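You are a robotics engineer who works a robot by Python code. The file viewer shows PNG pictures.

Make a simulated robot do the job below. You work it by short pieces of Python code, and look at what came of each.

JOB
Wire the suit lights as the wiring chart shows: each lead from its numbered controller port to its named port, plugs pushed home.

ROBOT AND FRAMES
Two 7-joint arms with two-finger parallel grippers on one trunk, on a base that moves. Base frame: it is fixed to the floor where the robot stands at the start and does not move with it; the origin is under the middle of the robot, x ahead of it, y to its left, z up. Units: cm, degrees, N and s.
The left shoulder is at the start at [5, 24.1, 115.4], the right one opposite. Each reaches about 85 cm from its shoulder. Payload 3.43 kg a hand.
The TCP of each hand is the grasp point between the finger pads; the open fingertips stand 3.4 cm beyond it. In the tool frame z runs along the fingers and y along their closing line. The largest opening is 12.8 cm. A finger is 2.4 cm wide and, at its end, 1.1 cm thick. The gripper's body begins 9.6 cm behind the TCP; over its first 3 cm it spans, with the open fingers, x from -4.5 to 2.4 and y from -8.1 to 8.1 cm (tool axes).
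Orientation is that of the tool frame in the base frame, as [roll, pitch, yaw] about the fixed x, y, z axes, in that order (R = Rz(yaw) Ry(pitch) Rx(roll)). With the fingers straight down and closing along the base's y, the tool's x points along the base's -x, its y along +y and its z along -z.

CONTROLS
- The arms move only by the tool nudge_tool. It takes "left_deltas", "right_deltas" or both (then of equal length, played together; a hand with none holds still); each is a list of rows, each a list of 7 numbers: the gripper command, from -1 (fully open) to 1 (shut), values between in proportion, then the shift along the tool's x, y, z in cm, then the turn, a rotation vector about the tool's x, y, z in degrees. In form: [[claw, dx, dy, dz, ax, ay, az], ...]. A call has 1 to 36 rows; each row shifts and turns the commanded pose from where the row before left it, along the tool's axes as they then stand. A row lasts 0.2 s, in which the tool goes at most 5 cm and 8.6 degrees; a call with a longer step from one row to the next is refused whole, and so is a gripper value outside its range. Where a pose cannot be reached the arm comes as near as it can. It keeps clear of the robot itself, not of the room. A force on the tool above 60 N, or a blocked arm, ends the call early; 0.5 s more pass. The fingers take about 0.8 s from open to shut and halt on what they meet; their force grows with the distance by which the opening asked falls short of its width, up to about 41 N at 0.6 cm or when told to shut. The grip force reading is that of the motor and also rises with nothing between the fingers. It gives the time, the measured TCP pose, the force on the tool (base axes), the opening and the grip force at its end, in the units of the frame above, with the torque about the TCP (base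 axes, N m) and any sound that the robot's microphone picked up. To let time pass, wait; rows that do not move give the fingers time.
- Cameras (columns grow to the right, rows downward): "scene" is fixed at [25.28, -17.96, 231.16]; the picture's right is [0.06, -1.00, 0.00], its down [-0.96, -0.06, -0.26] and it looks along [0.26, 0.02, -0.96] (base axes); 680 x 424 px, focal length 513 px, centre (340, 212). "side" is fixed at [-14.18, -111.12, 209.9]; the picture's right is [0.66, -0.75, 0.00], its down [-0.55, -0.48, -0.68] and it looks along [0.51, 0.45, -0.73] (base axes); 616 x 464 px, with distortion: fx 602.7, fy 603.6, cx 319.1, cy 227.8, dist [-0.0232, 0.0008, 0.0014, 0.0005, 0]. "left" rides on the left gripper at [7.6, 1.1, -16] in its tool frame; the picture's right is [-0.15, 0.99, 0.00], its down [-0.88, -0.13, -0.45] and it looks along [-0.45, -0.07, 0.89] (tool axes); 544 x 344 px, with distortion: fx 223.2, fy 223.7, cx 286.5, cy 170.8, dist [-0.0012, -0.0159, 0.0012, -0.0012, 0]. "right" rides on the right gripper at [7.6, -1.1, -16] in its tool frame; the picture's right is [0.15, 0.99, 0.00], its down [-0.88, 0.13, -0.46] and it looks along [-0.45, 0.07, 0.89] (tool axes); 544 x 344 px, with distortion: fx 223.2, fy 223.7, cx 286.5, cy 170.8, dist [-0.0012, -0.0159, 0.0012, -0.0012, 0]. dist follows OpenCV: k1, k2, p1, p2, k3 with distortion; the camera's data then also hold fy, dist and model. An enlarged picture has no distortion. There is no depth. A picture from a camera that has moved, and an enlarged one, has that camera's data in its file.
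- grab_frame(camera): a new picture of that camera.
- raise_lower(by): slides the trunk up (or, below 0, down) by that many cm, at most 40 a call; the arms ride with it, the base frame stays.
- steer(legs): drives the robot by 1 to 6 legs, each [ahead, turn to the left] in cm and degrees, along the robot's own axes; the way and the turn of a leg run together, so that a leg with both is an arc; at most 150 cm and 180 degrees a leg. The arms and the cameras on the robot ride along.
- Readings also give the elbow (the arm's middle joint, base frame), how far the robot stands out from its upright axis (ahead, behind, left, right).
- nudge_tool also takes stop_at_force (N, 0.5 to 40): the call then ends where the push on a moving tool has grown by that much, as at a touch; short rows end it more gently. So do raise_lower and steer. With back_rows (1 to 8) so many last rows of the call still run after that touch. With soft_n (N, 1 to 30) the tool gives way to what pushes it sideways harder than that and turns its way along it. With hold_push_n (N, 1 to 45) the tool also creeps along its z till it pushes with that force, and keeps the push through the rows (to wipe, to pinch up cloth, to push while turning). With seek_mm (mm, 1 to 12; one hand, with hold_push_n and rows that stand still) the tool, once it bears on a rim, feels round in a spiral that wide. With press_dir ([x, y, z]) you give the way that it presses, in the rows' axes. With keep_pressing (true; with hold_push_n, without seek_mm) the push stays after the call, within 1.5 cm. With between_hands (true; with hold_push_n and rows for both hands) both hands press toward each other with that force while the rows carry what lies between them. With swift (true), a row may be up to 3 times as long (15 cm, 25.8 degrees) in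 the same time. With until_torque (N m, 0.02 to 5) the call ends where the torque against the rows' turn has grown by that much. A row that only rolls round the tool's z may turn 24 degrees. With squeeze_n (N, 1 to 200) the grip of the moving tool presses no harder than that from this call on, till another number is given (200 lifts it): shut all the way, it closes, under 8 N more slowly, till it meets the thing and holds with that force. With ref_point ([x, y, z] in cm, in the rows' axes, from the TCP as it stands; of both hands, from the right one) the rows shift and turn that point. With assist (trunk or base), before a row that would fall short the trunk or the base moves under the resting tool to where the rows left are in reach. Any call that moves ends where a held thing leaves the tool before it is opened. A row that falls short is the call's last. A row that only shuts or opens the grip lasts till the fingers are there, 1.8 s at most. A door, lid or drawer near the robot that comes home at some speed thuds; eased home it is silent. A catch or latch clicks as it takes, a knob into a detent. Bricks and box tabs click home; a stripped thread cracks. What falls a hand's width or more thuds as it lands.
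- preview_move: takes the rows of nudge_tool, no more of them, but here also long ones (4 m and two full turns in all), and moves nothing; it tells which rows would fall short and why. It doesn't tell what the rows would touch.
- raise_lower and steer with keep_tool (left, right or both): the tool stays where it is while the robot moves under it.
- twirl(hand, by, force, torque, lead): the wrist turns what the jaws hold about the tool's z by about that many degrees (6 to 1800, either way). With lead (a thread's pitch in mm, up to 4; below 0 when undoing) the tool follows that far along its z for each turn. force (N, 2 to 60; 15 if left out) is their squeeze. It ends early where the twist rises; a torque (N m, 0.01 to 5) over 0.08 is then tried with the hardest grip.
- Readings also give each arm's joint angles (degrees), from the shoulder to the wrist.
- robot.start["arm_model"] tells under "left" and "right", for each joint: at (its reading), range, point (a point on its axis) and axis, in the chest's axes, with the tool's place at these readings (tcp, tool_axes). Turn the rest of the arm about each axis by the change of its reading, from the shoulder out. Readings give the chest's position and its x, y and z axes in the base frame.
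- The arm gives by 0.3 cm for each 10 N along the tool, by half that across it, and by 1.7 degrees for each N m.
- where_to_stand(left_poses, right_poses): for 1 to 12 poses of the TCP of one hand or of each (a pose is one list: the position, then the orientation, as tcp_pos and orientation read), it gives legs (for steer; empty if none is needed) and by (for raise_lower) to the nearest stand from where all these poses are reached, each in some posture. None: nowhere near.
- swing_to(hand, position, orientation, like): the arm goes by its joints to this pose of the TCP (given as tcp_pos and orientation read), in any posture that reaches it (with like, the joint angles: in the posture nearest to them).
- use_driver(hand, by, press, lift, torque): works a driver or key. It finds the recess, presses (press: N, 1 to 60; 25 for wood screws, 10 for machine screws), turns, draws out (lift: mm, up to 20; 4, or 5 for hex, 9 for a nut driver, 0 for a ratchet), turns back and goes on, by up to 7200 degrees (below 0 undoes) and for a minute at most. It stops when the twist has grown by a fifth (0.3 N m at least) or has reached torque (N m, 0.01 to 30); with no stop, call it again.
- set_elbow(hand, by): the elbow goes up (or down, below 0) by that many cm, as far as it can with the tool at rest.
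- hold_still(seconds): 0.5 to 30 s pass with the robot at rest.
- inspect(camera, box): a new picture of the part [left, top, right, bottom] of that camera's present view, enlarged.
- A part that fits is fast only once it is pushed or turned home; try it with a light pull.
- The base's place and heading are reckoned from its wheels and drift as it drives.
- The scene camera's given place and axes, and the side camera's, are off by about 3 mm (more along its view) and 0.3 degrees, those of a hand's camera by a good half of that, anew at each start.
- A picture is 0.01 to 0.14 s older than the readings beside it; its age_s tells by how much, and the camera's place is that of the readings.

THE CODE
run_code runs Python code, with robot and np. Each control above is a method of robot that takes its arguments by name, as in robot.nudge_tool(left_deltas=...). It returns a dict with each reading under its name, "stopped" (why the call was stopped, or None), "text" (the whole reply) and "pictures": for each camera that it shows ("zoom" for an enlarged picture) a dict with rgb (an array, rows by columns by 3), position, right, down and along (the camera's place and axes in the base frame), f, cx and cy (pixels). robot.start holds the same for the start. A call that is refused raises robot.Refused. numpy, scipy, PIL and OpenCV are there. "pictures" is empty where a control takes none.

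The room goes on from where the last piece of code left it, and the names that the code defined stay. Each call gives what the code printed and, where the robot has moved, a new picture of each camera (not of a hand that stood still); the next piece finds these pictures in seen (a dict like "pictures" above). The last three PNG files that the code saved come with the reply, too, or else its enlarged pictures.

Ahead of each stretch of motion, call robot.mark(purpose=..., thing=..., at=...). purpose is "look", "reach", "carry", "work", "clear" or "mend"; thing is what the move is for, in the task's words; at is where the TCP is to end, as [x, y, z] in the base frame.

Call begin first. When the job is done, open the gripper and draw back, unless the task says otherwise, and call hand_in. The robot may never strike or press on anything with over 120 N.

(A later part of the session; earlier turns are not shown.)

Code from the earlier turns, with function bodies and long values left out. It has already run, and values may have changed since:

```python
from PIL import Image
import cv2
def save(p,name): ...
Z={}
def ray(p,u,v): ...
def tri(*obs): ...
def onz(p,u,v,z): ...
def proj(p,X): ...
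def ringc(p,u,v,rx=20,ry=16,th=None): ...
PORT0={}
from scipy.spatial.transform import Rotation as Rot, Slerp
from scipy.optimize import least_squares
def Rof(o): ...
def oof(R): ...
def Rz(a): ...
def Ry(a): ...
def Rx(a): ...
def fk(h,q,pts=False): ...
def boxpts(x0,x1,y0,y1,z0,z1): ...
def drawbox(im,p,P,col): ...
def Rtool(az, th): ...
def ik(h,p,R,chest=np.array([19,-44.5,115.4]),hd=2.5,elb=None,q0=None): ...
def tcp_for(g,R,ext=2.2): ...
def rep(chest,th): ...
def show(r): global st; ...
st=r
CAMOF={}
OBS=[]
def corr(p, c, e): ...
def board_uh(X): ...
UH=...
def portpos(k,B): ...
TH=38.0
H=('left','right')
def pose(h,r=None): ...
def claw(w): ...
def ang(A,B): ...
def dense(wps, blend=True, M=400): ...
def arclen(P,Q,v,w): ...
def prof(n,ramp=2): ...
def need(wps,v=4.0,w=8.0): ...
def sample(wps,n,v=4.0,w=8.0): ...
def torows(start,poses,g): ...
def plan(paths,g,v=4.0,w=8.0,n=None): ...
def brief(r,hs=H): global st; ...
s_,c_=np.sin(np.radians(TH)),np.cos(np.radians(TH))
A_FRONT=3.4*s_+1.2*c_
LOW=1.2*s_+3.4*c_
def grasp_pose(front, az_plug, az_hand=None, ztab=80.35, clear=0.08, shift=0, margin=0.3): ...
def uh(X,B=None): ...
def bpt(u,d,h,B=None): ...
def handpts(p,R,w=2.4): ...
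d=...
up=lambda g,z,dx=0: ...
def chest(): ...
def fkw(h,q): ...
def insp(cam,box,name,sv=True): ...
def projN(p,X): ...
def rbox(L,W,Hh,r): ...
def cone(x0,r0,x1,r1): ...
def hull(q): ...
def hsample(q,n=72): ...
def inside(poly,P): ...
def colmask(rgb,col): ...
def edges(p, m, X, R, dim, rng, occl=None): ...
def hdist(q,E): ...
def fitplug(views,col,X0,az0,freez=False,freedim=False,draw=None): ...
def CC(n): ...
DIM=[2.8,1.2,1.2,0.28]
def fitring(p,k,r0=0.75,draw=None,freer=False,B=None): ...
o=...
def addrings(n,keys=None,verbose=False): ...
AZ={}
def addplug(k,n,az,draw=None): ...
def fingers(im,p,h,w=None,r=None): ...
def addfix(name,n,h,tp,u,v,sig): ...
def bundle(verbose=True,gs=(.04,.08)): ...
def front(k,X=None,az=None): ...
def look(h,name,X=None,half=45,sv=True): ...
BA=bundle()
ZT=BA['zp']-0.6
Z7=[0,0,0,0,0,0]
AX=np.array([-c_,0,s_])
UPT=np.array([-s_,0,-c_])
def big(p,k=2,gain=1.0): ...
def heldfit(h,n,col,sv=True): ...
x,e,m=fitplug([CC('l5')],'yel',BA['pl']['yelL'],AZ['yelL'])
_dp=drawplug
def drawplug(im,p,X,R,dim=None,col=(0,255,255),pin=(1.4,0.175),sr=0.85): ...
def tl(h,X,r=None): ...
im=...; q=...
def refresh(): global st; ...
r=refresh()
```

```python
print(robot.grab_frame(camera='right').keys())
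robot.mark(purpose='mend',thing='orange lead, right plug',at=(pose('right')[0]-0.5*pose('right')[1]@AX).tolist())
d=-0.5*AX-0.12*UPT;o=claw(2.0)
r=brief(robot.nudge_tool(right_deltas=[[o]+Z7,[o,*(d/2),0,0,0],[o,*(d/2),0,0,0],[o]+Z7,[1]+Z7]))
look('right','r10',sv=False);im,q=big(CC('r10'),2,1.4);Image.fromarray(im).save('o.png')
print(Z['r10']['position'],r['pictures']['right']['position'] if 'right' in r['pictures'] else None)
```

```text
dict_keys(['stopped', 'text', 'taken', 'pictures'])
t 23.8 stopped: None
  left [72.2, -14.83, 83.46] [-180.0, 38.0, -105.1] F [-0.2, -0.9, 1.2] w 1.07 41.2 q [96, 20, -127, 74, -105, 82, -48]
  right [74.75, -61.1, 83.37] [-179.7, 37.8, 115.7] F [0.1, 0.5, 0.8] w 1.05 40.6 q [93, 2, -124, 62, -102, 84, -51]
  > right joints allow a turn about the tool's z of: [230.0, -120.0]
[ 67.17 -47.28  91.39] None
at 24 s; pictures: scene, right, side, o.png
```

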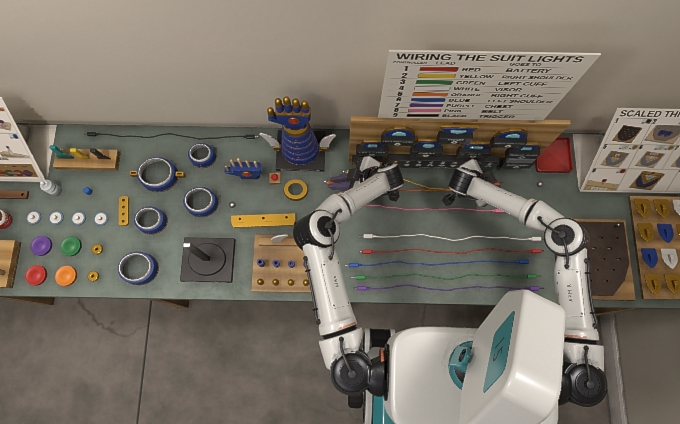

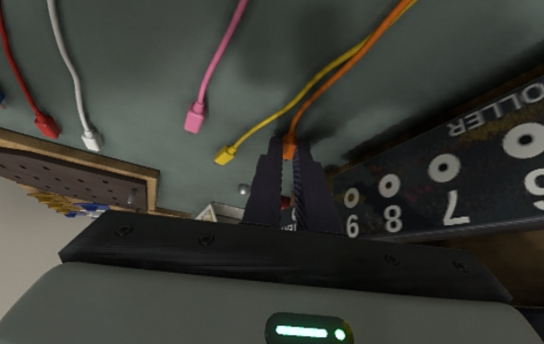

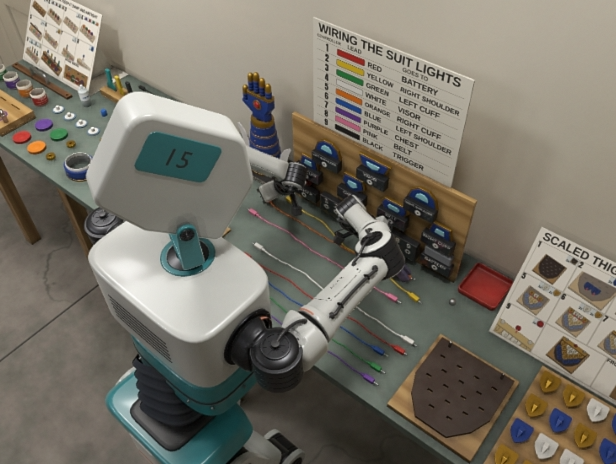

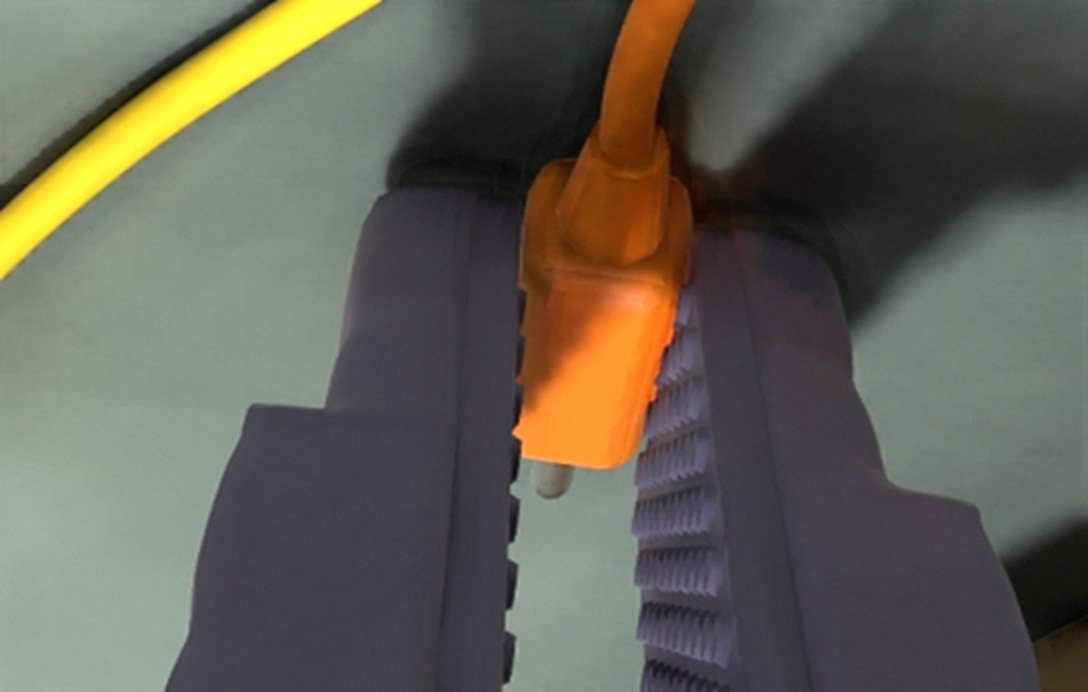

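```python
TIP={}
def settip(h,n,uv,pr=0.175):
    # uv: centre of the pin's round end in the doubled picture, with the plug still on the table
    im,q=big(CC(n));t,R=pose(h);X=onz(q,*uv,BA['zp']);TIP[h]=R.T@(X-t)+pr*AX
    print(h,'tip along,y,up',np.round([TIP[h]@AX,TIP[h][1],TIP[h]@UPT],2),'front of plug beyond finger',round(TIP[h]@AX-1.4-A_FRONT,2))
settip('right','r10',(552,480));settip('left','l11',(586,451))
def at_port(h,k,d,du=0,dh=0,daz=0):
    R=Rtool(BA['B'][3]+daz,TH);u,hh=UH[k]
    return bpt(u+du,d,hh+dh)-R@TIP[h],R
def mind(h,rows,w=1.2):
    p,R=pose(h);m=[];zz=[]
    for r_ in rows:
        p=p+R@np.array(r_[1:4]);R=R@Rot.from_rotvec(np.radians(r_[4:])).as_matrix();P=handpts(p,R,w);m.append(uh(P)[:,1].min());zz.append(P[:,2].min()-ZT)
    return round(min(m),2),round(min(zz),2)
def mid(a,b,f,off=(0,0,0)):
    return a[0]+(b[0]-a[0])*f+np.array(off),Slerp([0,1],Rot.from_matrix([a[1],b[1]]))(f).as_matrix()
pL,pR=at_port('left','5',1.5),at_port('right','RCUFF',1.5)
a,b=pose('left'),pose('right')
rows=plan({'left':[up(a,4,-1.5),up(at_port('left','5',7,du=-6,daz=15),4),at_port('left','5',4.5),pL],
           'right':[up(b,4,-1.5),up(at_port('right','RCUFF',7,daz=-10),0),at_port('right','RCUFF',4.5),pR]},1,v=3.5,w=7)
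print(len(rows['left_deltas']),[mind(h,rows[h+'_deltas']) for h in H],robot.preview_move(**rows)['text'])
```

```text
right tip along,y,up [ 4.35  0.16 -2.67] front of plug beyond finger -0.09
left tip along,y,up [ 4.79  0.06 -2.78] front of plug beyond finger 0.35
15 [(np.float64(1.26), np.float64(0.97)), (np.float64(1.38), np.float64(0.81))] every row is in reach
at 24 s; pictures: scene, side
```

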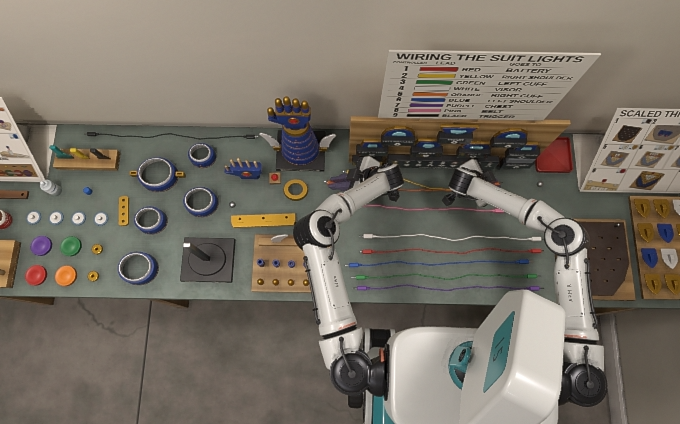

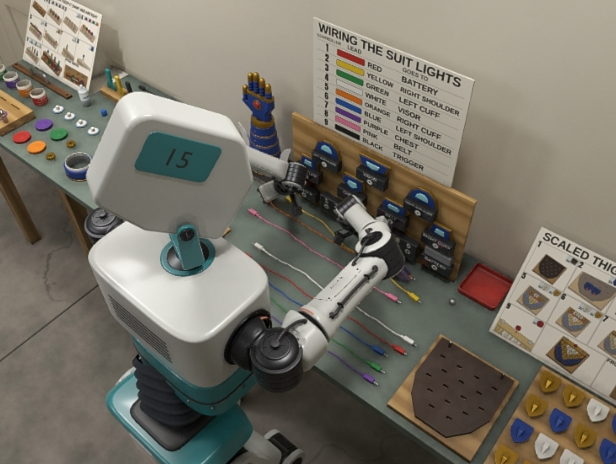

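```python
def camtool(p,t,R):
    return R.T@(p['position']-t),R.T@np.array([p['right'],p['down'],p['along']]).T
for h in H:
    for nm,p,r_ in(('start',robot.start['pictures'][h],robot.start),('now',robot.grab_frame(camera=h)['pictures'][h],st)):
        a,b=camtool(p,*pose(h,r_));print(h,nm,a.round(2),b[:,2].round(4),b[:,0].round(4))
print(camtool(Z['r10'],*pose('right'))[0],camtool(Z['l11'],*pose('left'))[0])
print(camtool(Z['r9'],np.array([75.06,-61.43,83.64]),Rof([179.7,38.0,115.4]))[0])
for h in H: print(h,fkw(h,st[h+'_joint angles'])[0].round(2),st[h+'_tcp_pos'],st['chest position'])
print(Z['r9']['cx'],Z['r9']['cy'],Z['r10']['cx'],Z['r10']['cy'],Z['r10']['f'])
```

```text
left start [  7.41   1.05 -15.92] [-0.4472 -0.0677  0.8919] [-0.1478  0.989   0.001 ]
left now [  7.55   1.15 -16.05] [-0.4518 -0.0648  0.8898] [-0.1441  0.9896 -0.001 ]
right start [  7.56  -1.15 -15.97] [-0.4491  0.0674  0.891 ] [1.491e-01 9.887e-01 4.000e-04]
right now [  7.52  -0.92 -15.98] [-0.4487  0.0655  0.8912] [1.445e-01 9.895e-01 1.000e-04]
[  7.52154136  -0.92067656 -15.97961108] [  7.54865484   1.154114   -16.06249143]
[  7.57554642  -1.0658803  -16.06392218]
left [ 72.19 -14.77  83.55] [72.2, -14.83, 83.46] [15.03, -45.42, 115.4]
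right [ 74.75 -61.04  83.48] [74.75, -61.1, 83.37] [15.03, -45.42, 115.4]
274.7 301.3 281.0 301.3 1347.9
at 24 s; pictures: none, as the robot has not moved
```

```python
def nominal(h):
    s=1 if h=='left' else -1;a=np.radians(8.45);e=np.radians(27.0)
    al=np.array([-np.sin(e)*np.cos(a),-s*np.sin(e)*np.sin(a),np.cos(e)]);ri=np.array([-s*np.sin(a),np.cos(a),0])
    return np.array([7.6,s*1.12,-16.]),np.array([ri,np.cross(al,ri),al]).T
EST={}
def est(h,verbose=False):
    # mean of three readings of the tool's pose
    p=robot.grab_frame(camera=h)['pictures'][h];m,Am=nominal(h)
    A=np.array([p['right'],p['down'],p['along']]).T;U,_,Vt=np.linalg.svd(A);Rc=U@Vt@Am.T;tc=p['position']-Rc@m
    t1,R1=np.array(st[h+'_tcp_pos'],float),Rof(st[h+'_orientation'])
    a,B,_=fk(h,st[h+'_joint angles']);Cc=np.array(st['chest axes']).T;t2,R2=Cc@a+st['chest position'],Cc@B
    U,_,Vt=np.linalg.svd(R1+R2+Rc);R=U@Vt;t=(t1+t2+tc)/3
    if verbose: print(h,t.round(2),'dev tcp',(t1-t).round(2),'fk',(t2-t).round(2),'cam',(tc-t).round(2),[round(ang(R,x),2) for x in(R1,R2,Rc)])
    EST[h]=(st['time_s'],t,R);return t,R
def pose(h,r=None):
    if r is not None: return np.array(r[h+'_tcp_pos'],float),Rof(r[h+'_orientation'])
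    if h not in EST or EST[h][0]!=st['time_s']: est(h)
    return EST[h][1].copy(),EST[h][2].copy()
def toolcam(n):
    # the picture's camera in the tool frame
    h=CAMOF[n];m,Am=nominal(h);q=dict(Z[n]);q['position']=m;q['right'],q['down'],q['along']=Am.T
    return corr(q,h,BA[h])
def tiptool(n,uv,upv,pr=0.175):
    im,q=big(toolcam(n));o,d=ray(q,*uv);X=o+d*(upv-o@UPT)/(d@UPT);return X+pr*AX
def settip(h,n,uv,upv=None,pr=0.175):
    if upv is None:
        t,R=pose(h);upv=BA['zp']-t[2]-(R@AX)[2]*2.0
    TIP[h]=tiptool(n,uv,upv,pr)
    print(h,'tip along,y,up',np.round([TIP[h]@AX,TIP[h][1],TIP[h]@UPT],2),'front of plug beyond finger',round(TIP[h]@AX-1.4-A_FRONT,2))
for h in H: est(h,True)
settip('right','r9',(540,445),80.68-83.56)
settip('right','r10',(552,480));settip('left','l11',(586,451))
pL,pR=at_port('left','5',1.5),at_port('right','RCUFF',1.5)
a,b=pose('left'),pose('right')
rows=plan({'left':[up(a,4,-1.5),up(at_port('left','5',7,du=-6,daz=15),4),at_port('left','5',4.5),pL],
           'right':[up(b,4,-1.5),up(at_port('right','RCUFF',7,daz=-10),0),at_port('right','RCUFF',4.5),pR]},1,v=3.2,w=6.5)
robot.mark(purpose='carry',thing='orange lead to port 5 and RIGHT CUFF',at=pL[0].tolist())
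r=brief(robot.nudge_tool(**rows));print(pL[0].round(2),pR[0].round(2))
for h in H: est(h,True)
BOX={}
for h in H:
    m,Am=nominal(h);d=Am.T@(4.0*AX-2.75*UPT-m);c=np.round([286.5+223.2*d[0]/d[2],170.8+223.7*d[1]/d[2]]);BOX[h]=[c[0]-45,c[1]-28,c[0]+45,c[1]+28]
def close(h,n,gain=1.4,sv=True):
    insp(h,BOX[h],n,False);im,q=big(Z[n],2,gain)
    if sv: Image.fromarray(im).save(n+'.png')
close('left','l12');close('right','r11');print(BOX)
```

```text
Traceback (most recent call last):
  File "code36", line 31, in <module>
    for h in H: est(h,True)
                ~~~^^^^^^^^
  File "code36", line 12, in est
    a,B,_=fk(h,st[h+'_joint angles']);Cc=np.array(st['chest axes']).T;t2,R2=Cc@a+st['chest position'],Cc@B
    ^^^^^
ValueError: not enough values to unpack (expected 3, got 2)
at 24 s; pictures: none, as the robot has not moved
```

```python
def est(h,verbose=False):
    p=robot.grab_frame(camera=h)['pictures'][h];m,Am=nominal(h)
    A=np.array([p['right'],p['down'],p['along']]).T;U,_,Vt=np.linalg.svd(A);Rc=U@Vt@Am.T;tc=p['position']-Rc@m
    t1,R1=np.array(st[h+'_tcp_pos'],float),Rof(st[h+'_orientation'])
    a,B=fk(h,st[h+'_joint angles']);Cc=np.array(st['chest axes']).T;t2,R2=Cc@a+st['chest position'],Cc@B
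    U,_,Vt=np.linalg.svd(R1+R2+Rc);R=U@Vt;t=(t1+t2+tc)/3
    if verbose: print(h,t.round(2),'dev tcp',(t1-t).round(2),'fk',(t2-t).round(2),'cam',(tc-t).round(2),[round(float(ang(R,x)),2) for x in(R1,R2,Rc)])
    EST[h]=(st['time_s'],t,R);return t,R
BOX={}
for h in H:
    m,Am=nominal(h);d=Am.T@(4.0*AX-2.75*UPT-m);c=np.round([286.5+223.2*d[0]/d[2],170.8+223.7*d[1]/d[2]]);BOX[h]=[c[0]-45,c[1]-28,c[0]+45,c[1]+28]
def close(h,n,gain=1.4,sv=True):
    insp(h,BOX[h],n,False);im,q=big(Z[n],2,gain)
    if sv: Image.fromarray(im).save(n+'.png')
for h in H: est(h,True)
settip('right','r9',(540,445),80.68-83.56)
settip('right','r10',(552,480));settip('left','l11',(586,451))
assert all(4.2<TIP[h]@AX<5.2 for h in H)
pL,pR=at_port('left','5',1.5),at_port('right','RCUFF',1.5)
a,b=pose('left'),pose('right')
rows=plan({'left':[up(a,4,-1.5),up(at_port('left','5',7,du=-6,daz=15),4),at_port('left','5',4.5),pL],
           'right':[up(b,4,-1.5),up(at_port('right','RCUFF',7,daz=-10),0),at_port('right','RCUFF',4.5),pR]},1,v=3.2,w=6.5)
robot.mark(purpose='carry',thing='orange lead to port 5 and RIGHT CUFF',at=pL[0].tolist())
r=brief(robot.nudge_tool(**rows));print(pL[0].round(2),pR[0].round(2))
for h in H: est(h,True)
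close('left','l12');close('right','r11');print(BOX)
```

```text
left [ 72.18 -14.79  83.53] dev tcp [ 0.02 -0.04 -0.07] fk [0.01 0.03 0.03] cam [-0.03  0.01  0.05] [0.1, 0.08, 0.15]
right [ 74.82 -61.07  83.42] dev tcp [-0.07 -0.03 -0.05] fk [-0.06  0.04  0.07] cam [ 0.13 -0.01 -0.02] [0.07, 0.02, 0.08]
right tip along,y,up [ 4.02 -0.06 -2.88] front of plug beyond finger -0.42
right tip along,y,up [ 4.34 -0.01 -2.72] front of plug beyond finger -0.1
left tip along,y,up [ 4.64 -0.01 -2.85] front of plug beyond finger 0.2
t 27.5 stopped: None
  left [73.24, -46.09, 87.67] [-179.8, 38.0, -176.8] F [-1.2, -0.9, 0.1] w 1.07 40.7 q [100, 2, -120, 85, -119, 61, -80]
  right [74.19, -67.11, 95.5] [180.0, 38.0, -177.6] F [0.2, -0.7, -0.1] w 1.05 40.9 q [115, 45, -125, 108, -116, 52, -107]
  > left joints allow a turn about the tool's z of: [100.0, -290.0]
  > right joints allow a turn about the tool's z of: [330.0, -70.0]
[ 73.11 -45.87  87.94] [ 74.45 -67.33  95.51]
left [ 73.27 -46.08  87.68] dev tcp [-0.03 -0.01 -0.01] fk [-0.01 -0.06  0.05] cam [ 0.04  0.07 -0.05] [0.07, 0.09, 0.1]
right [ 74.23 -67.17  95.57] dev tcp [-0.04  0.06 -0.07] fk [-0.07 -0.02 -0.01] cam [ 0.11 -0.03  0.09] [0.12, 0.07, 0.18]
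{'left': [np.float64(244.0), np.float64(131.0), np.float64(334.0), np.float64(187.0)], 'right': [np.float64(239.0), np.float64(131.0), np.float64(329.0), np.float64(187.0)]}
at 27 s; pictures: scene, right, left, side, l12.png, r11.png
```

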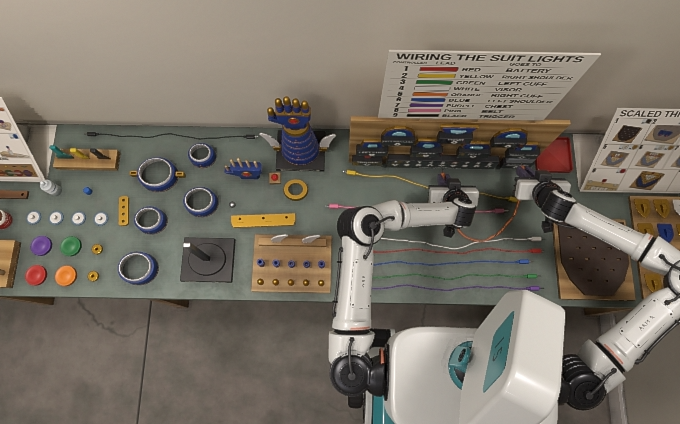

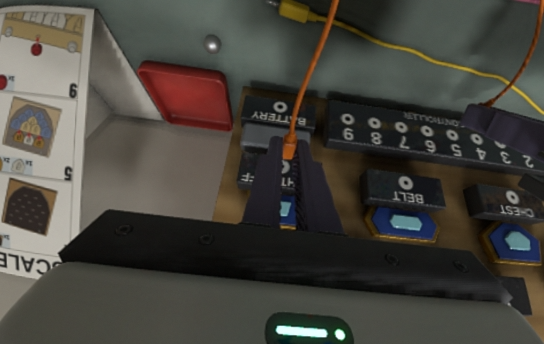

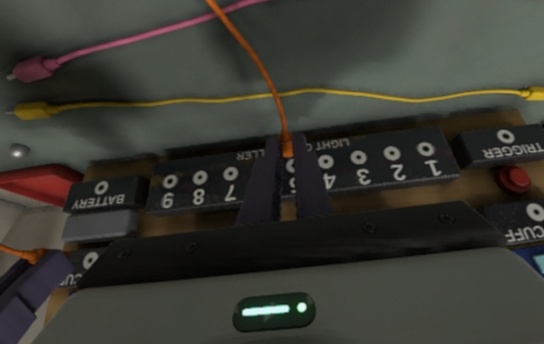

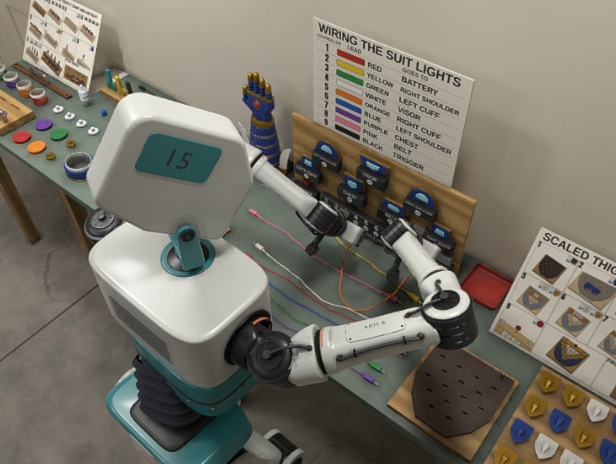

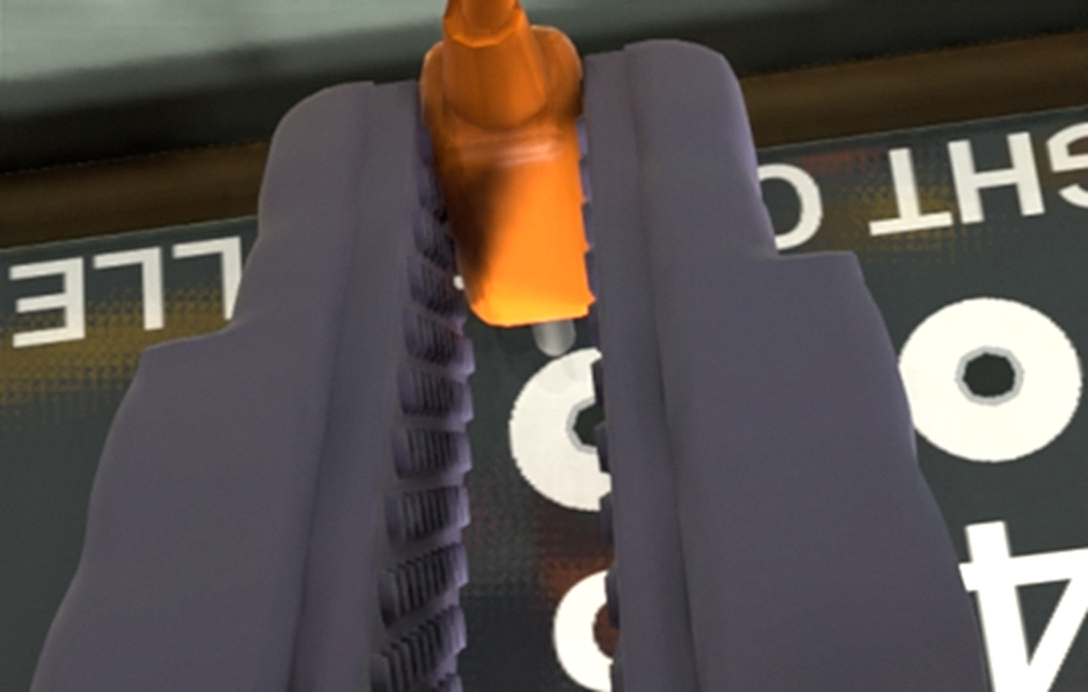

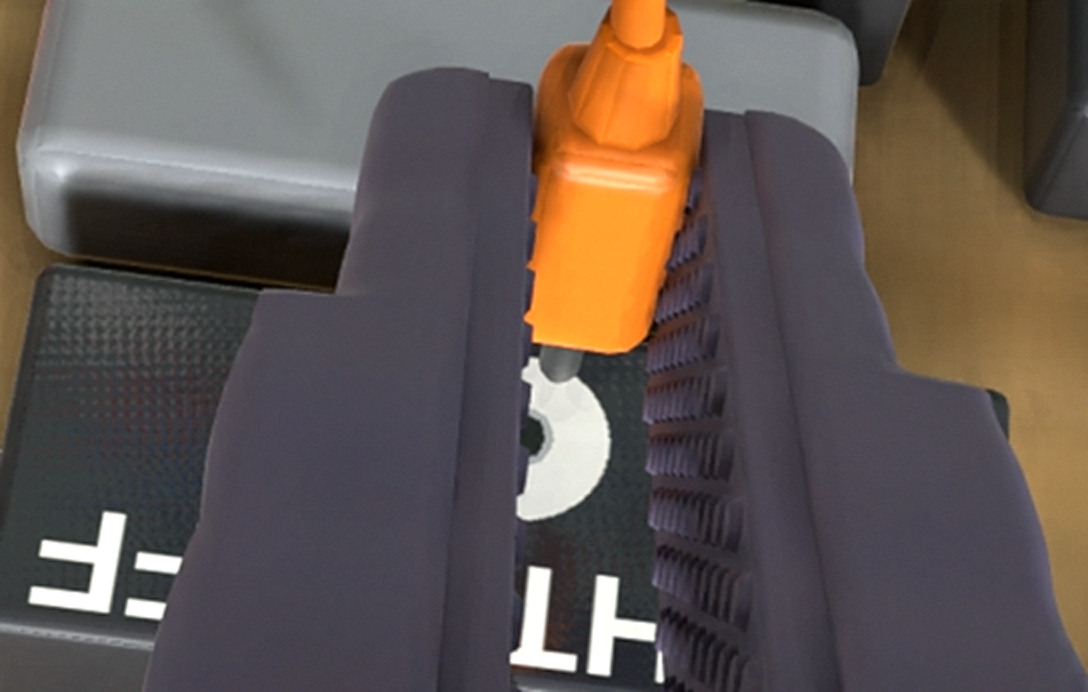

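```python
AVG=set()
def insp(cam,box,name,sv=True):
    box=[int(round(b)) for b in box]
    r=robot.inspect(camera=cam,box=box); p=dict(r['pictures']['zoom']); CAMOF[name]=cam
    if cam in H:
        t,R=pose(cam);m,Am=nominal(cam);p['position']=t+R@m;p['right'],p['down'],p['along']=(R@Am).T;AVG.add(tuple(np.round(p['position'],2)))
    Z[name]=p
    if sv: save(p,name+'.png')
    return p
CNT=[100]
def survey(h,keys=None,verbose=True):
    # enlarge every visible ring and add it to the observations
    full=robot.grab_frame(camera=h)['pictures'][h];todo=[]
    for k in keys or UH:
        X=portpos(k,BA['B'])
        if (X-full['position'])@full['along']<4: continue
        c=proj(full,X)
        if 12<c[0]<532 and 10<c[1]<235: todo.append((k,c))
    out=[]
    while todo:
        c=min(todo,key=lambda a:a[1][0])[1];grp=[a for a in todo if a[1][0]-c[0]<100 and abs(a[1][1]-c[1])<28]
        cc=np.clip((np.max([a[1] for a in grp],0)+np.min([a[1] for a in grp],0))/2,[68,43],[476,301])
        CNT[0]+=1;n=h[0]+str(CNT[0]);insp(h,[cc[0]-68,cc[1]-43,cc[0]+68,cc[1]+43],n,False)
        out+=addrings(n,[a[0] for a in grp]);todo=[a for a in todo if a[0] not in [g[0] for g in grp]]
    if verbose: print(h,[(a,b) for a,b,c in out])
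survey('left');survey('right')
import inspect as _i
BA=bundle(gs=(.06,.1));print(BA['g'].round(2))
S=robot.grab_frame(camera='scene')['pictures']['scene']
for k,n in(('5','s7'),('RCUFF','s8')):
    c=proj(S,PORT0[k]);insp('scene',[c[0]-56,c[1]-25,c[0]+57,c[1]+45],n)
```

```text
left [('BATTERY', [-0.03, -0.15]), ('8', [-0.04, -0.11]), ('9', [-0.03, -0.12]), ('4', [-0.08, -0.08]), ('7', [-0.05, -0.1]), ('1', [-0.14, -0.05]), ('2', [-0.11, -0.06]), ('3', [-0.09, -0.07]), ('TRIGGER', [-0.17, -0.04])]
right [('BATTERY', [0.09, -0.18]), ('8', [0.07, -0.17]), ('9', [0.07, -0.17]), ('4', [0.05, -0.17]), ('5', [0.05, -0.17]), ('6', [0.06, -0.17]), ('7', [0.06, -0.17]), ('BELT', [0.05, -0.15]), ('CHEST', [0.05, -0.16])]
rms 0.4 B [ 79.24 -45.59  85.06   2.74] sd [0.04 0.04 0.04 0.07 0.05] zp 80.66 odo [-2.3  -0.62 -0.16]
left [-0.07  0.11 -0.02 -0.13  0.01 -0.01]
right [-0.17 -0.13  0.34  0.01  0.04 -0.1 ]
worst [('orL', 'l4', [-1.5, 0.4]), ('fr1', 'r6', [-0.5, -1.4]), ('pinkL', 'l4', [-1.3, -0.3]), ('pinkL', 'l5', [0.3, 1.0])]
[[ 0.1  -0.04  0.04  0.07  0.18 -0.02]
 [ 0.01 -0.01  0.01  0.03 -0.   -0.03]
 [-0.02 -0.   -0.06 -0.01 -0.06  0.07]
 [-0.06 -0.03  0.1   0.04 -0.06 -0.04]
 [ 0.01 -0.   -0.01 -0.03  0.01  0.03]
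 [ 0.    0.02 -0.05 -0.04  0.02 -0.02]
 [-0.02  0.04  0.02 -0.05 -0.05 -0.08]
 [ 0.03  0.07  0.   -0.08  0.05  0.02]]
at 27 s; pictures: s7.png, s8.png
```

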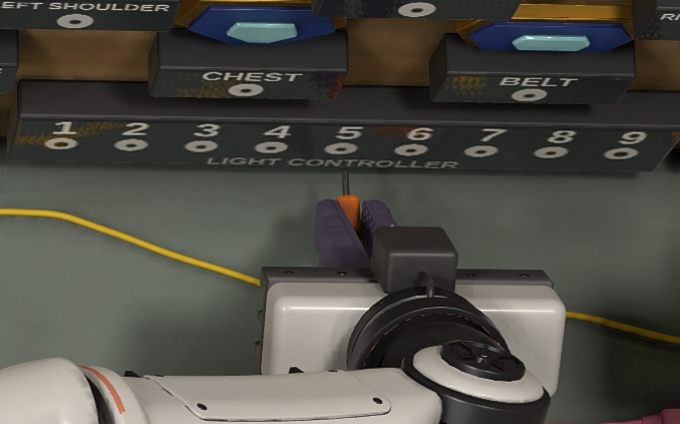

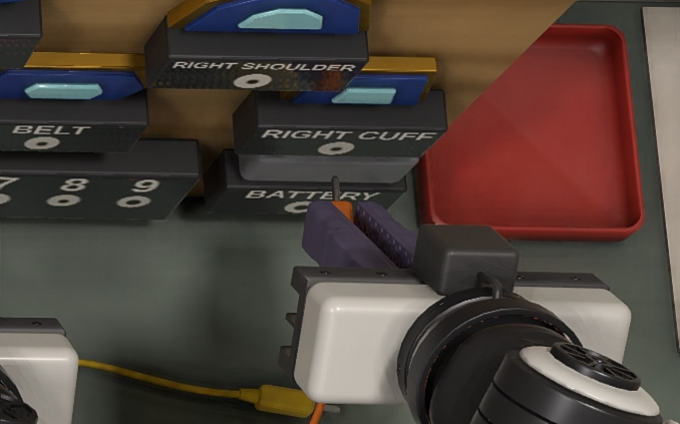

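```python
def pnp(h,n):
    # pose of picture n's camera against the board, from the rings seen from this same place
    key=tuple(np.round(Z[n]['position'],2));oo=[o for o in OBS if o[0] in UH and CAMOF[o[1]]==h and tuple(np.round(Z[o[1]]['position'],2))==key]
    def f(e):
        r=[(projN(corr(Z[o[1]],h,BA[h]+e),portpos(o[0],BA['B']))-o[2:4])/o[4] for o in oo]
        return np.r_[np.ravel(r),e/[.1,.1,.1,.15,.15,.15]]
    s=least_squares(f,np.zeros(6));return corr(Z[n],h,BA[h]+s.x),len(oo)
def scenecam(n,k):
    p=BA['cam'](n);o=fitring(p,k,freer=True);c=projN(p,portpos(k,BA['B']))
    uv=o['uv'] if o else np.array(ringc(Z[n],*c,rx=21,ry=9)[:2])
    p=dict(p);p['cx']+=uv[0]-c[0];p['cy']+=uv[1]-c[1];return p
def tipnow(h,n,uv,k,sn=None,suv=None,pr=0.175):
    p,m=pnp(h,n);im,q=big(p);t,R=pose(h)
    T=tiptool(n,uv,TIP[h]@UPT,pr);tc=toolcam(n);dist=np.linalg.norm(T-pr*AX-tc['position']);o,d=ray(q,*uv)
    a=uh(o+d*dist)-[UH[k][0],pr,UH[k][1]];print(h,m,'rings; by hand camera and table height: du,d,dh',a.round(2))
    if sn:
        X,e=tri((q,*uv),(scenecam(sn,k),*suv));a=uh(X)-[UH[k][0],pr,UH[k][1]]
        dd=np.linalg.norm(X-o);o2,d2=ray(big(tc)[1],*uv);T2=o2+d2*dd+pr*AX
        print('   with the scene camera',a.round(2),e,'tip along,y,up',np.round([T2@AX,T2[1],T2@UPT],2),'before',np.round([T@AX,T[1],T@UPT],2));TIP[h]=T2
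    return a
aL=tipnow('left','l12',(555,336),'5','s7',(345,174));aR=tipnow('right','r11',(559,363),'RCUFF','s8',(335,180))
im,q=big(pnp('right','r11')[0],2,1.3);fitring(q,'RCUFF');a=np.linspace(0,6.3,50)
def ringdraw(im,q,k):
    a=np.linspace(0,6.3,50)
    for r0 in(.8,.2): cv2.polylines(im,[np.round(projN(q,np.array([bpt(UH[k][0]+r0*np.cos(x),0,UH[k][1]+r0*np.sin(x)) for x in a]))*16).astype(np.int32)],True,(255,0,0),1,cv2.LINE_AA,4)
ringdraw(im,q,'RCUFF');im2,q=big(pnp('left','l12')[0],2,1.3);ringdraw(im2,q,'5')
Image.fromarray(np.hstack([im2[200:600,350:750],im[200:600,350:750]])).save('o.png')
```

```text
left 0 rings; by hand camera and table height: du,d,dh [ 0.11  1.29 -0.27]
   with the scene camera [ 0.19  1.07 -0.37] [0.067, 0.067] tip along,y,up [ 4.86  0.01 -2.97] before [ 4.64  0.02 -2.85]
right 0 rings; by hand camera and table height: du,d,dh [-0.09  1.61  0.19]
   with the scene camera [-0.14  1.47  0.09] [0.048, 0.048] tip along,y,up [ 4.45 -0.03 -2.81] before [ 4.3  -0.04 -2.72]
at 27 s; pictures: o.png
```

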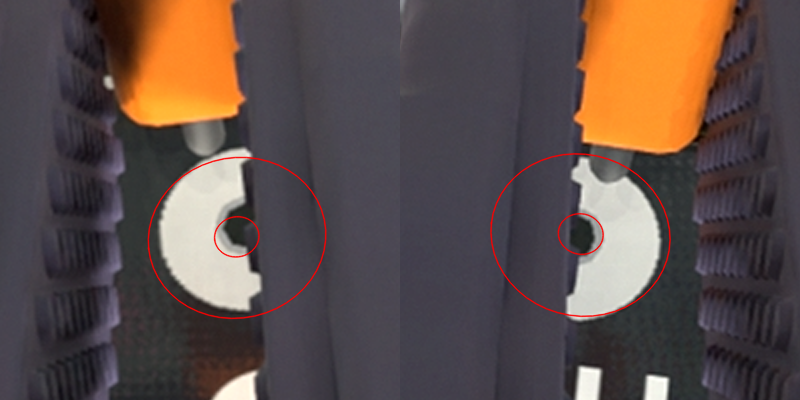

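```python
close('left','l12',sv=False);close('right','r11',sv=False)
aL=tipnow('left','l12',(555,336),'5','s7',(345,174));aR=tipnow('right','r11',(559,363),'RCUFF','s8',(335,180))
im,q=big(pnp('right','r11')[0],2,1.3);ringdraw(im,q,'RCUFF');im2,q=big(pnp('left','l12')[0],2,1.3);ringdraw(im2,q,'5')
Image.fromarray(np.hstack([im2[200:600,350:750],im[200:600,350:750]])).save('o.png')
for h,k in(('left','5'),('right','RCUFF')):
    t,R=pose(h);print(h,'by arm readings',(uh(t+R@TIP[h])-[UH[k][0],0,UH[k][1]]).round(2))
```

```text
left 9 rings; by hand camera and table height: du,d,dh [ 0.24  1.08 -0.31]
   with the scene camera [ 0.24  1.08 -0.31] [0.001, 0.001] tip along,y,up [ 4.86  0.01 -2.97] before [ 4.86  0.01 -2.97]
right 9 rings; by hand camera and table height: du,d,dh [-0.2   1.53  0.1 ]
   with the scene camera [-0.19  1.49  0.09] [0.009, 0.009] tip along,y,up [ 4.49 -0.03 -2.83] before [ 4.45 -0.03 -2.81]
left by arm readings [ 0.19  1.12 -0.35]
right by arm readings [-0.13  1.54 -0.  ]
at 27 s; pictures: o.png
```

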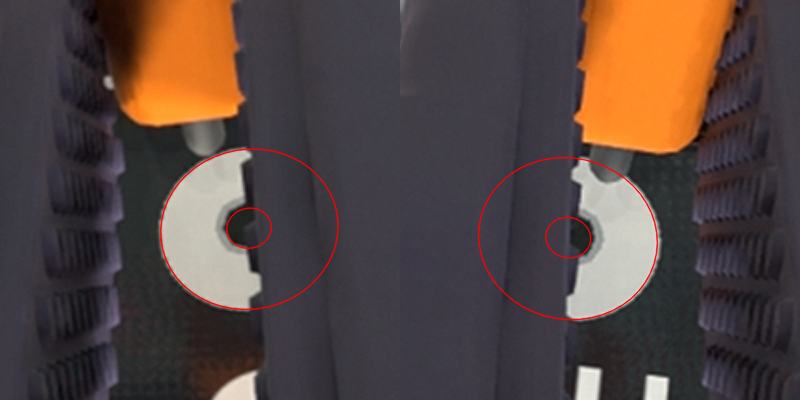

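```python
def bvec(du,dd,dh): return bpt(du,dd,dh)-bpt(0,0,0)
def lin(h,v,n,g=1):
    t,R=pose(h);d=R.T@np.array(v,float);return [[g,*map(float,d/n),0,0,0] for _ in range(n)]
robot.mark(purpose='work',thing='orange lead into port 5',at=at_port('left','5',-1.4)[0].tolist())
r=brief(robot.nudge_tool(left_deltas=lin('left',bvec(-aL[0],0.3-aL[1],-aL[2]),3),right_deltas=lin('right',bvec(-aR[0],0.3-aR[1],-aR[2]),3)))
survey('left');survey('right');close('left','l13');close('right','r12')
for h,k in(('left','5'),('right','RCUFF')):
    t,R=pose(h);print(h,'by arm readings',(uh(t+R@TIP[h])-[UH[k][0],0,UH[k][1]]).round(2))
aL=tipnow('left','l13',(555,336),'5');aR=tipnow('right','r12',(559,363),'RCUFF')
```

```text
t 28.5 stopped: None
  left [74.04, -45.82, 88.22] [-179.8, 38.0, -176.7] F [-0.6, -0.3, 0.7] w 1.07 41.0 q [101, 2, -120, 84, -118, 61, -82]
  right [75.48, -67.29, 95.46] [179.8, 38.1, -177.7] F [0.3, 0.2, -0.3] w 1.05 41.0 q [114, 44, -124, 104, -115, 51, -109]
  > left joints allow a turn about the tool's z of: [100.0, -290.0]
  > right joints allow a turn about the tool's z of: [300.0, -70.0]
left [('BATTERY', [0.01, -0.1]), ('9', [0.01, -0.07]), ('7', [0.0, -0.06]), ('8', [0.01, -0.07]), ('2', [-0.02, -0.04]), ('3', [-0.01, -0.04]), ('4', [-0.01, -0.05]), ('TRIGGER', [-0.03, -0.03]), ('1', [-0.03, -0.03])]
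right [('BATTERY', [-0.01, -0.16]), ('8', [-0.06, -0.13]), ('9', [-0.04, -0.13]), ('5', [-0.1, -0.13]), ('6', [-0.08, -0.13]), ('7', [-0.07, -0.13]), ('BELT', [-0.07, -0.11]), ('CHEST', [-0.11, -0.1])]
left by arm readings [-0.04  0.27  0.21]
right by arm readings [ 0.06  0.27 -0.13]
left 9 rings; by hand camera and table height: du,d,dh [-0.03  0.25  0.26]
right 8 rings; by hand camera and table height: du,d,dh [ 0.06  0.2  -0.06]
at 28 s; pictures: scene, right, left, side, l13.png, r12.png
```

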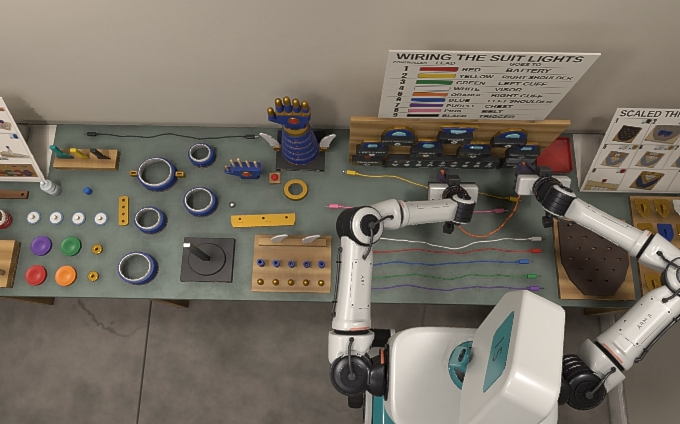

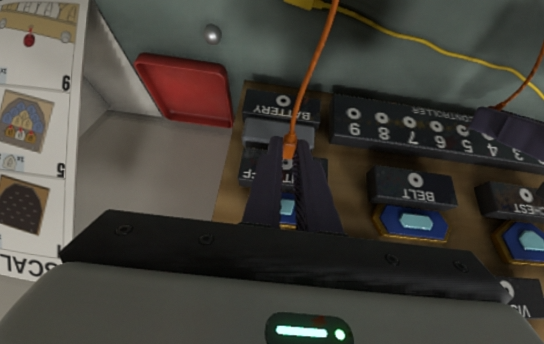

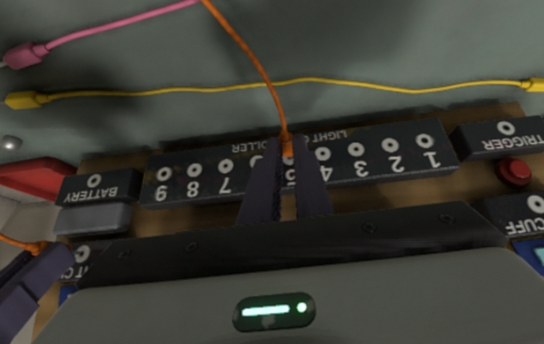

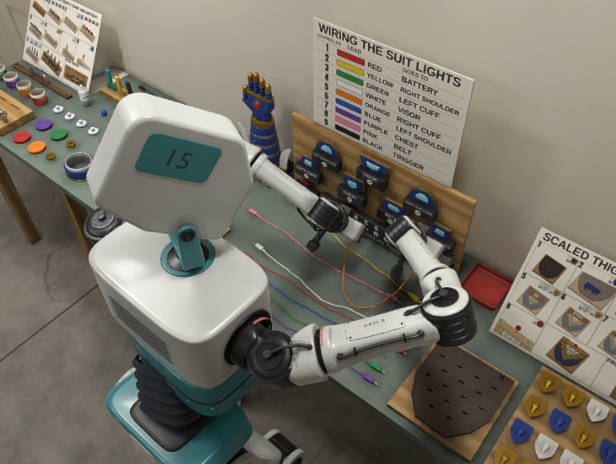

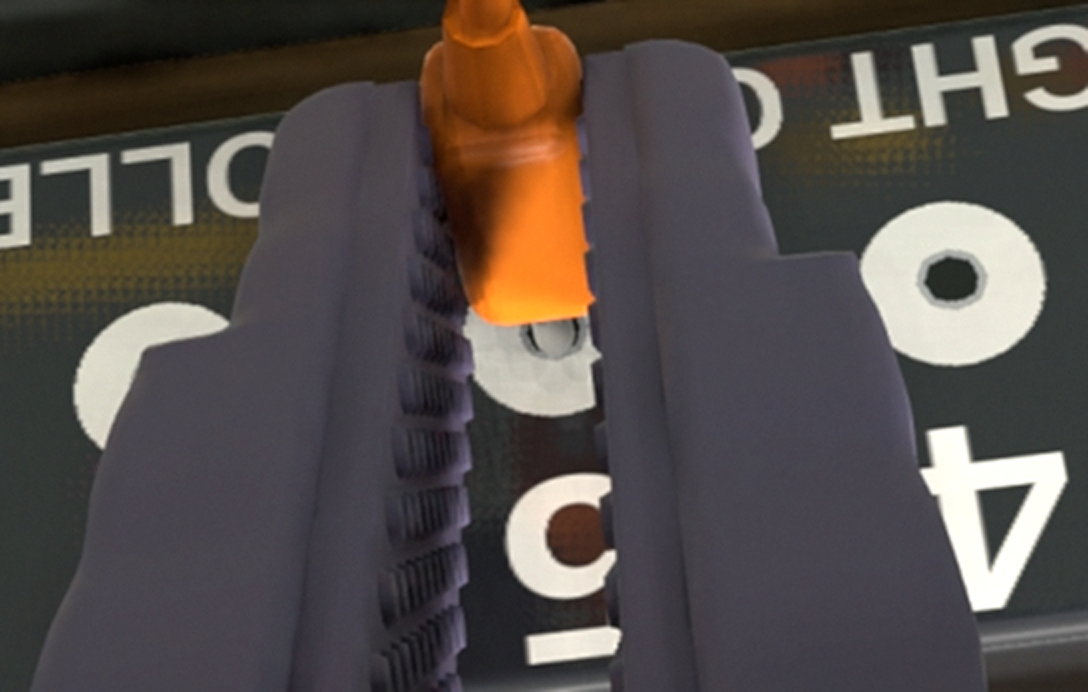

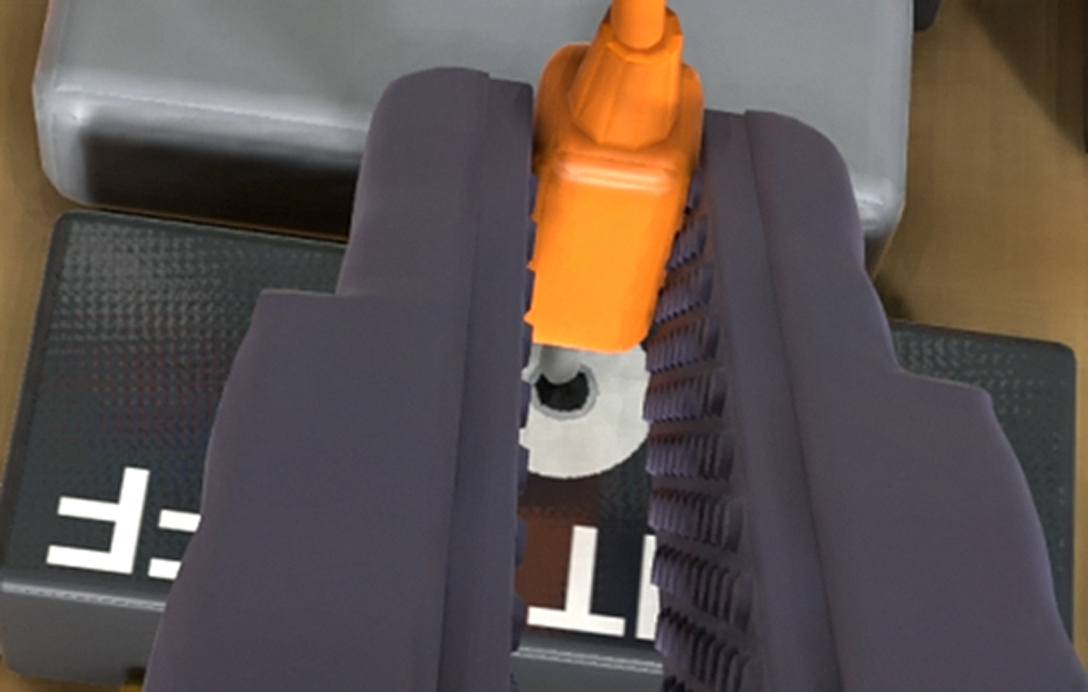

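```python
def depth(h,k):
    t,R=pose(h);a=uh(t+R@TIP[h])-[UH[k][0],0,UH[k][1]];print(h,k,'tip du,d,dh',a.round(2));return a
rows=lin('left',bvec(0.03,-0.05,-0.24),2)+lin('left',bvec(0,-2.1,0),12)
r=brief(robot.nudge_tool(left_deltas=rows,stop_at_force=12),['left']);depth('left','5');print(r['left_moment'])
close('left','l14')
c=proj(S,PORT0['5']);insp('scene',[c[0]-56,c[1]-25,c[0]+57,c[1]+45],'s9')
```

```text
t 31.7 stopped: stopped in row 14 (left hand): the force on the tool changed by as much as was asked; the commanded pose now lies on the row's line, as far along as the tool got
  left [75.55, -45.74, 88.0] [-179.6, 37.7, -176.7] F [0.6, 0.1, -1.4] w 1.07 40.9 q [100, 2, -119, 80, -117, 59, -85]
  > left joints allow a turn about the tool's z of: [90.0, -290.0]
  > stopped in row 14 (left hand): the force on the tool changed by as much as was asked; the commanded pose now lies on the row's line, as far along as the tool got
left 5 tip du,d,dh [-0.01 -1.18 -0.03]
[-0.04, 0.01, -0.04]
at 32 s; pictures: scene, left, side, l14.png, s9.png
```

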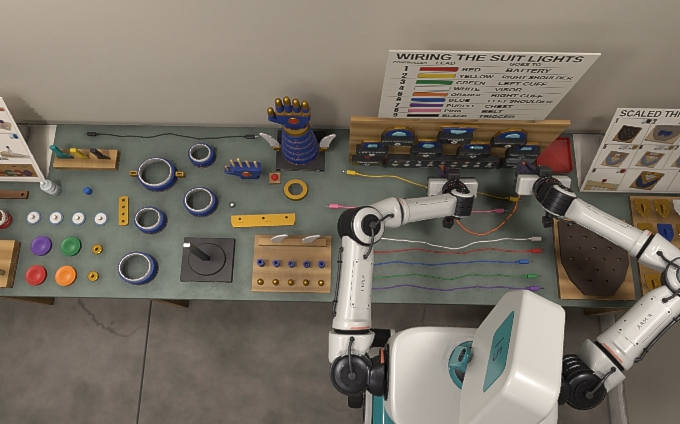

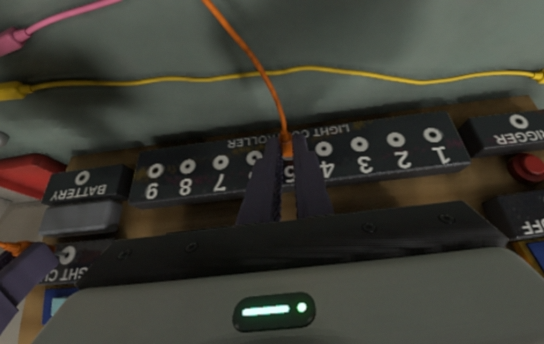

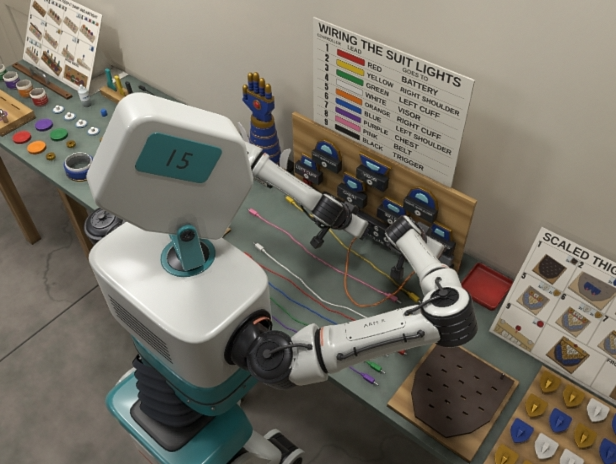

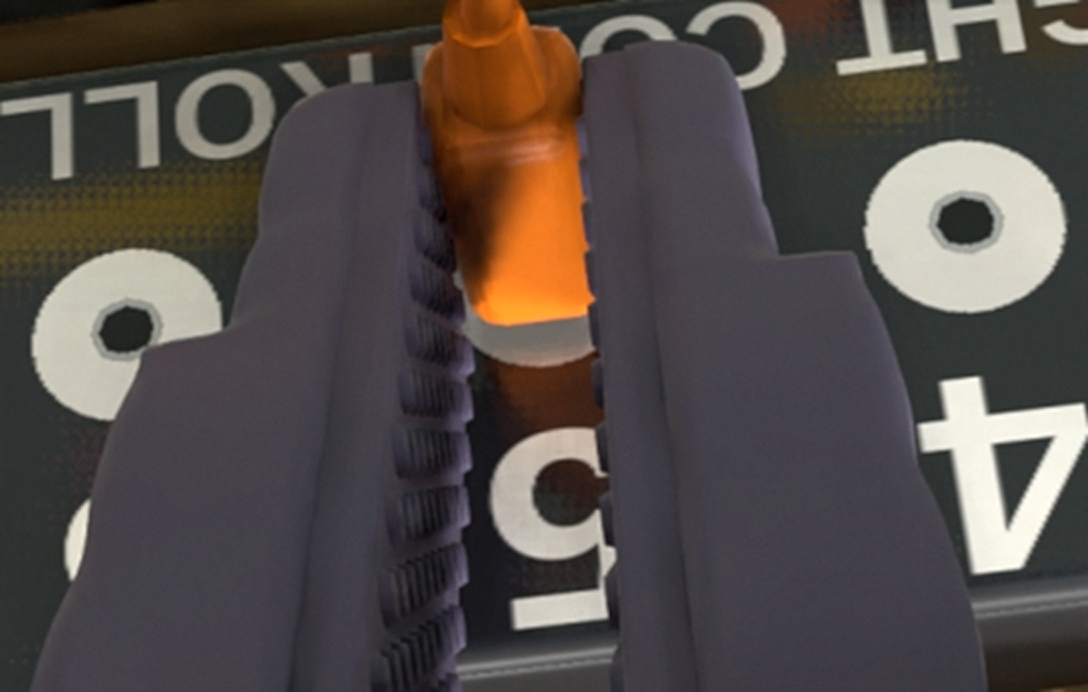

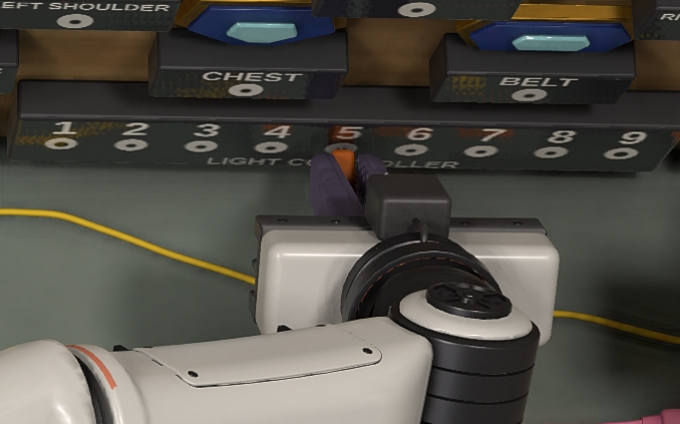

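```python
rows=lin('left',bvec(0,-1.2,0),8)
r=brief(robot.nudge_tool(left_deltas=rows,stop_at_force=25),['left']);depth('left','5');print(r['left_moment'])
close('left','l15')
c=proj(S,PORT0['5']);insp('scene',[c[0]-56,c[1]-25,c[0]+57,c[1]+45],'s10',False)
Image.fromarray(np.hstack([cv2.resize(Z[n]['rgb'][110:200,290:400],None,fx=5,fy=5,interpolation=cv2.INTER_CUBIC) for n in('s9','s10')])).save('o.png')
```

```text
t 33.6 stopped: None
  left [75.73, -45.72, 87.88] [179.5, 37.4, -177.3] F [-16.3, 2.0, 2.7] w 1.07 41.3 q [99, 1, -119, 78, -116, 60, -87]
  > left joints allow a turn about the tool's z of: [90.0, -290.0]
  > heard: snap
left 5 tip du,d,dh [-0.06 -1.37 -0.07]
[0.09, 0.3, 0.07]
at 34 s; pictures: scene, side, l15.png, o.png
```

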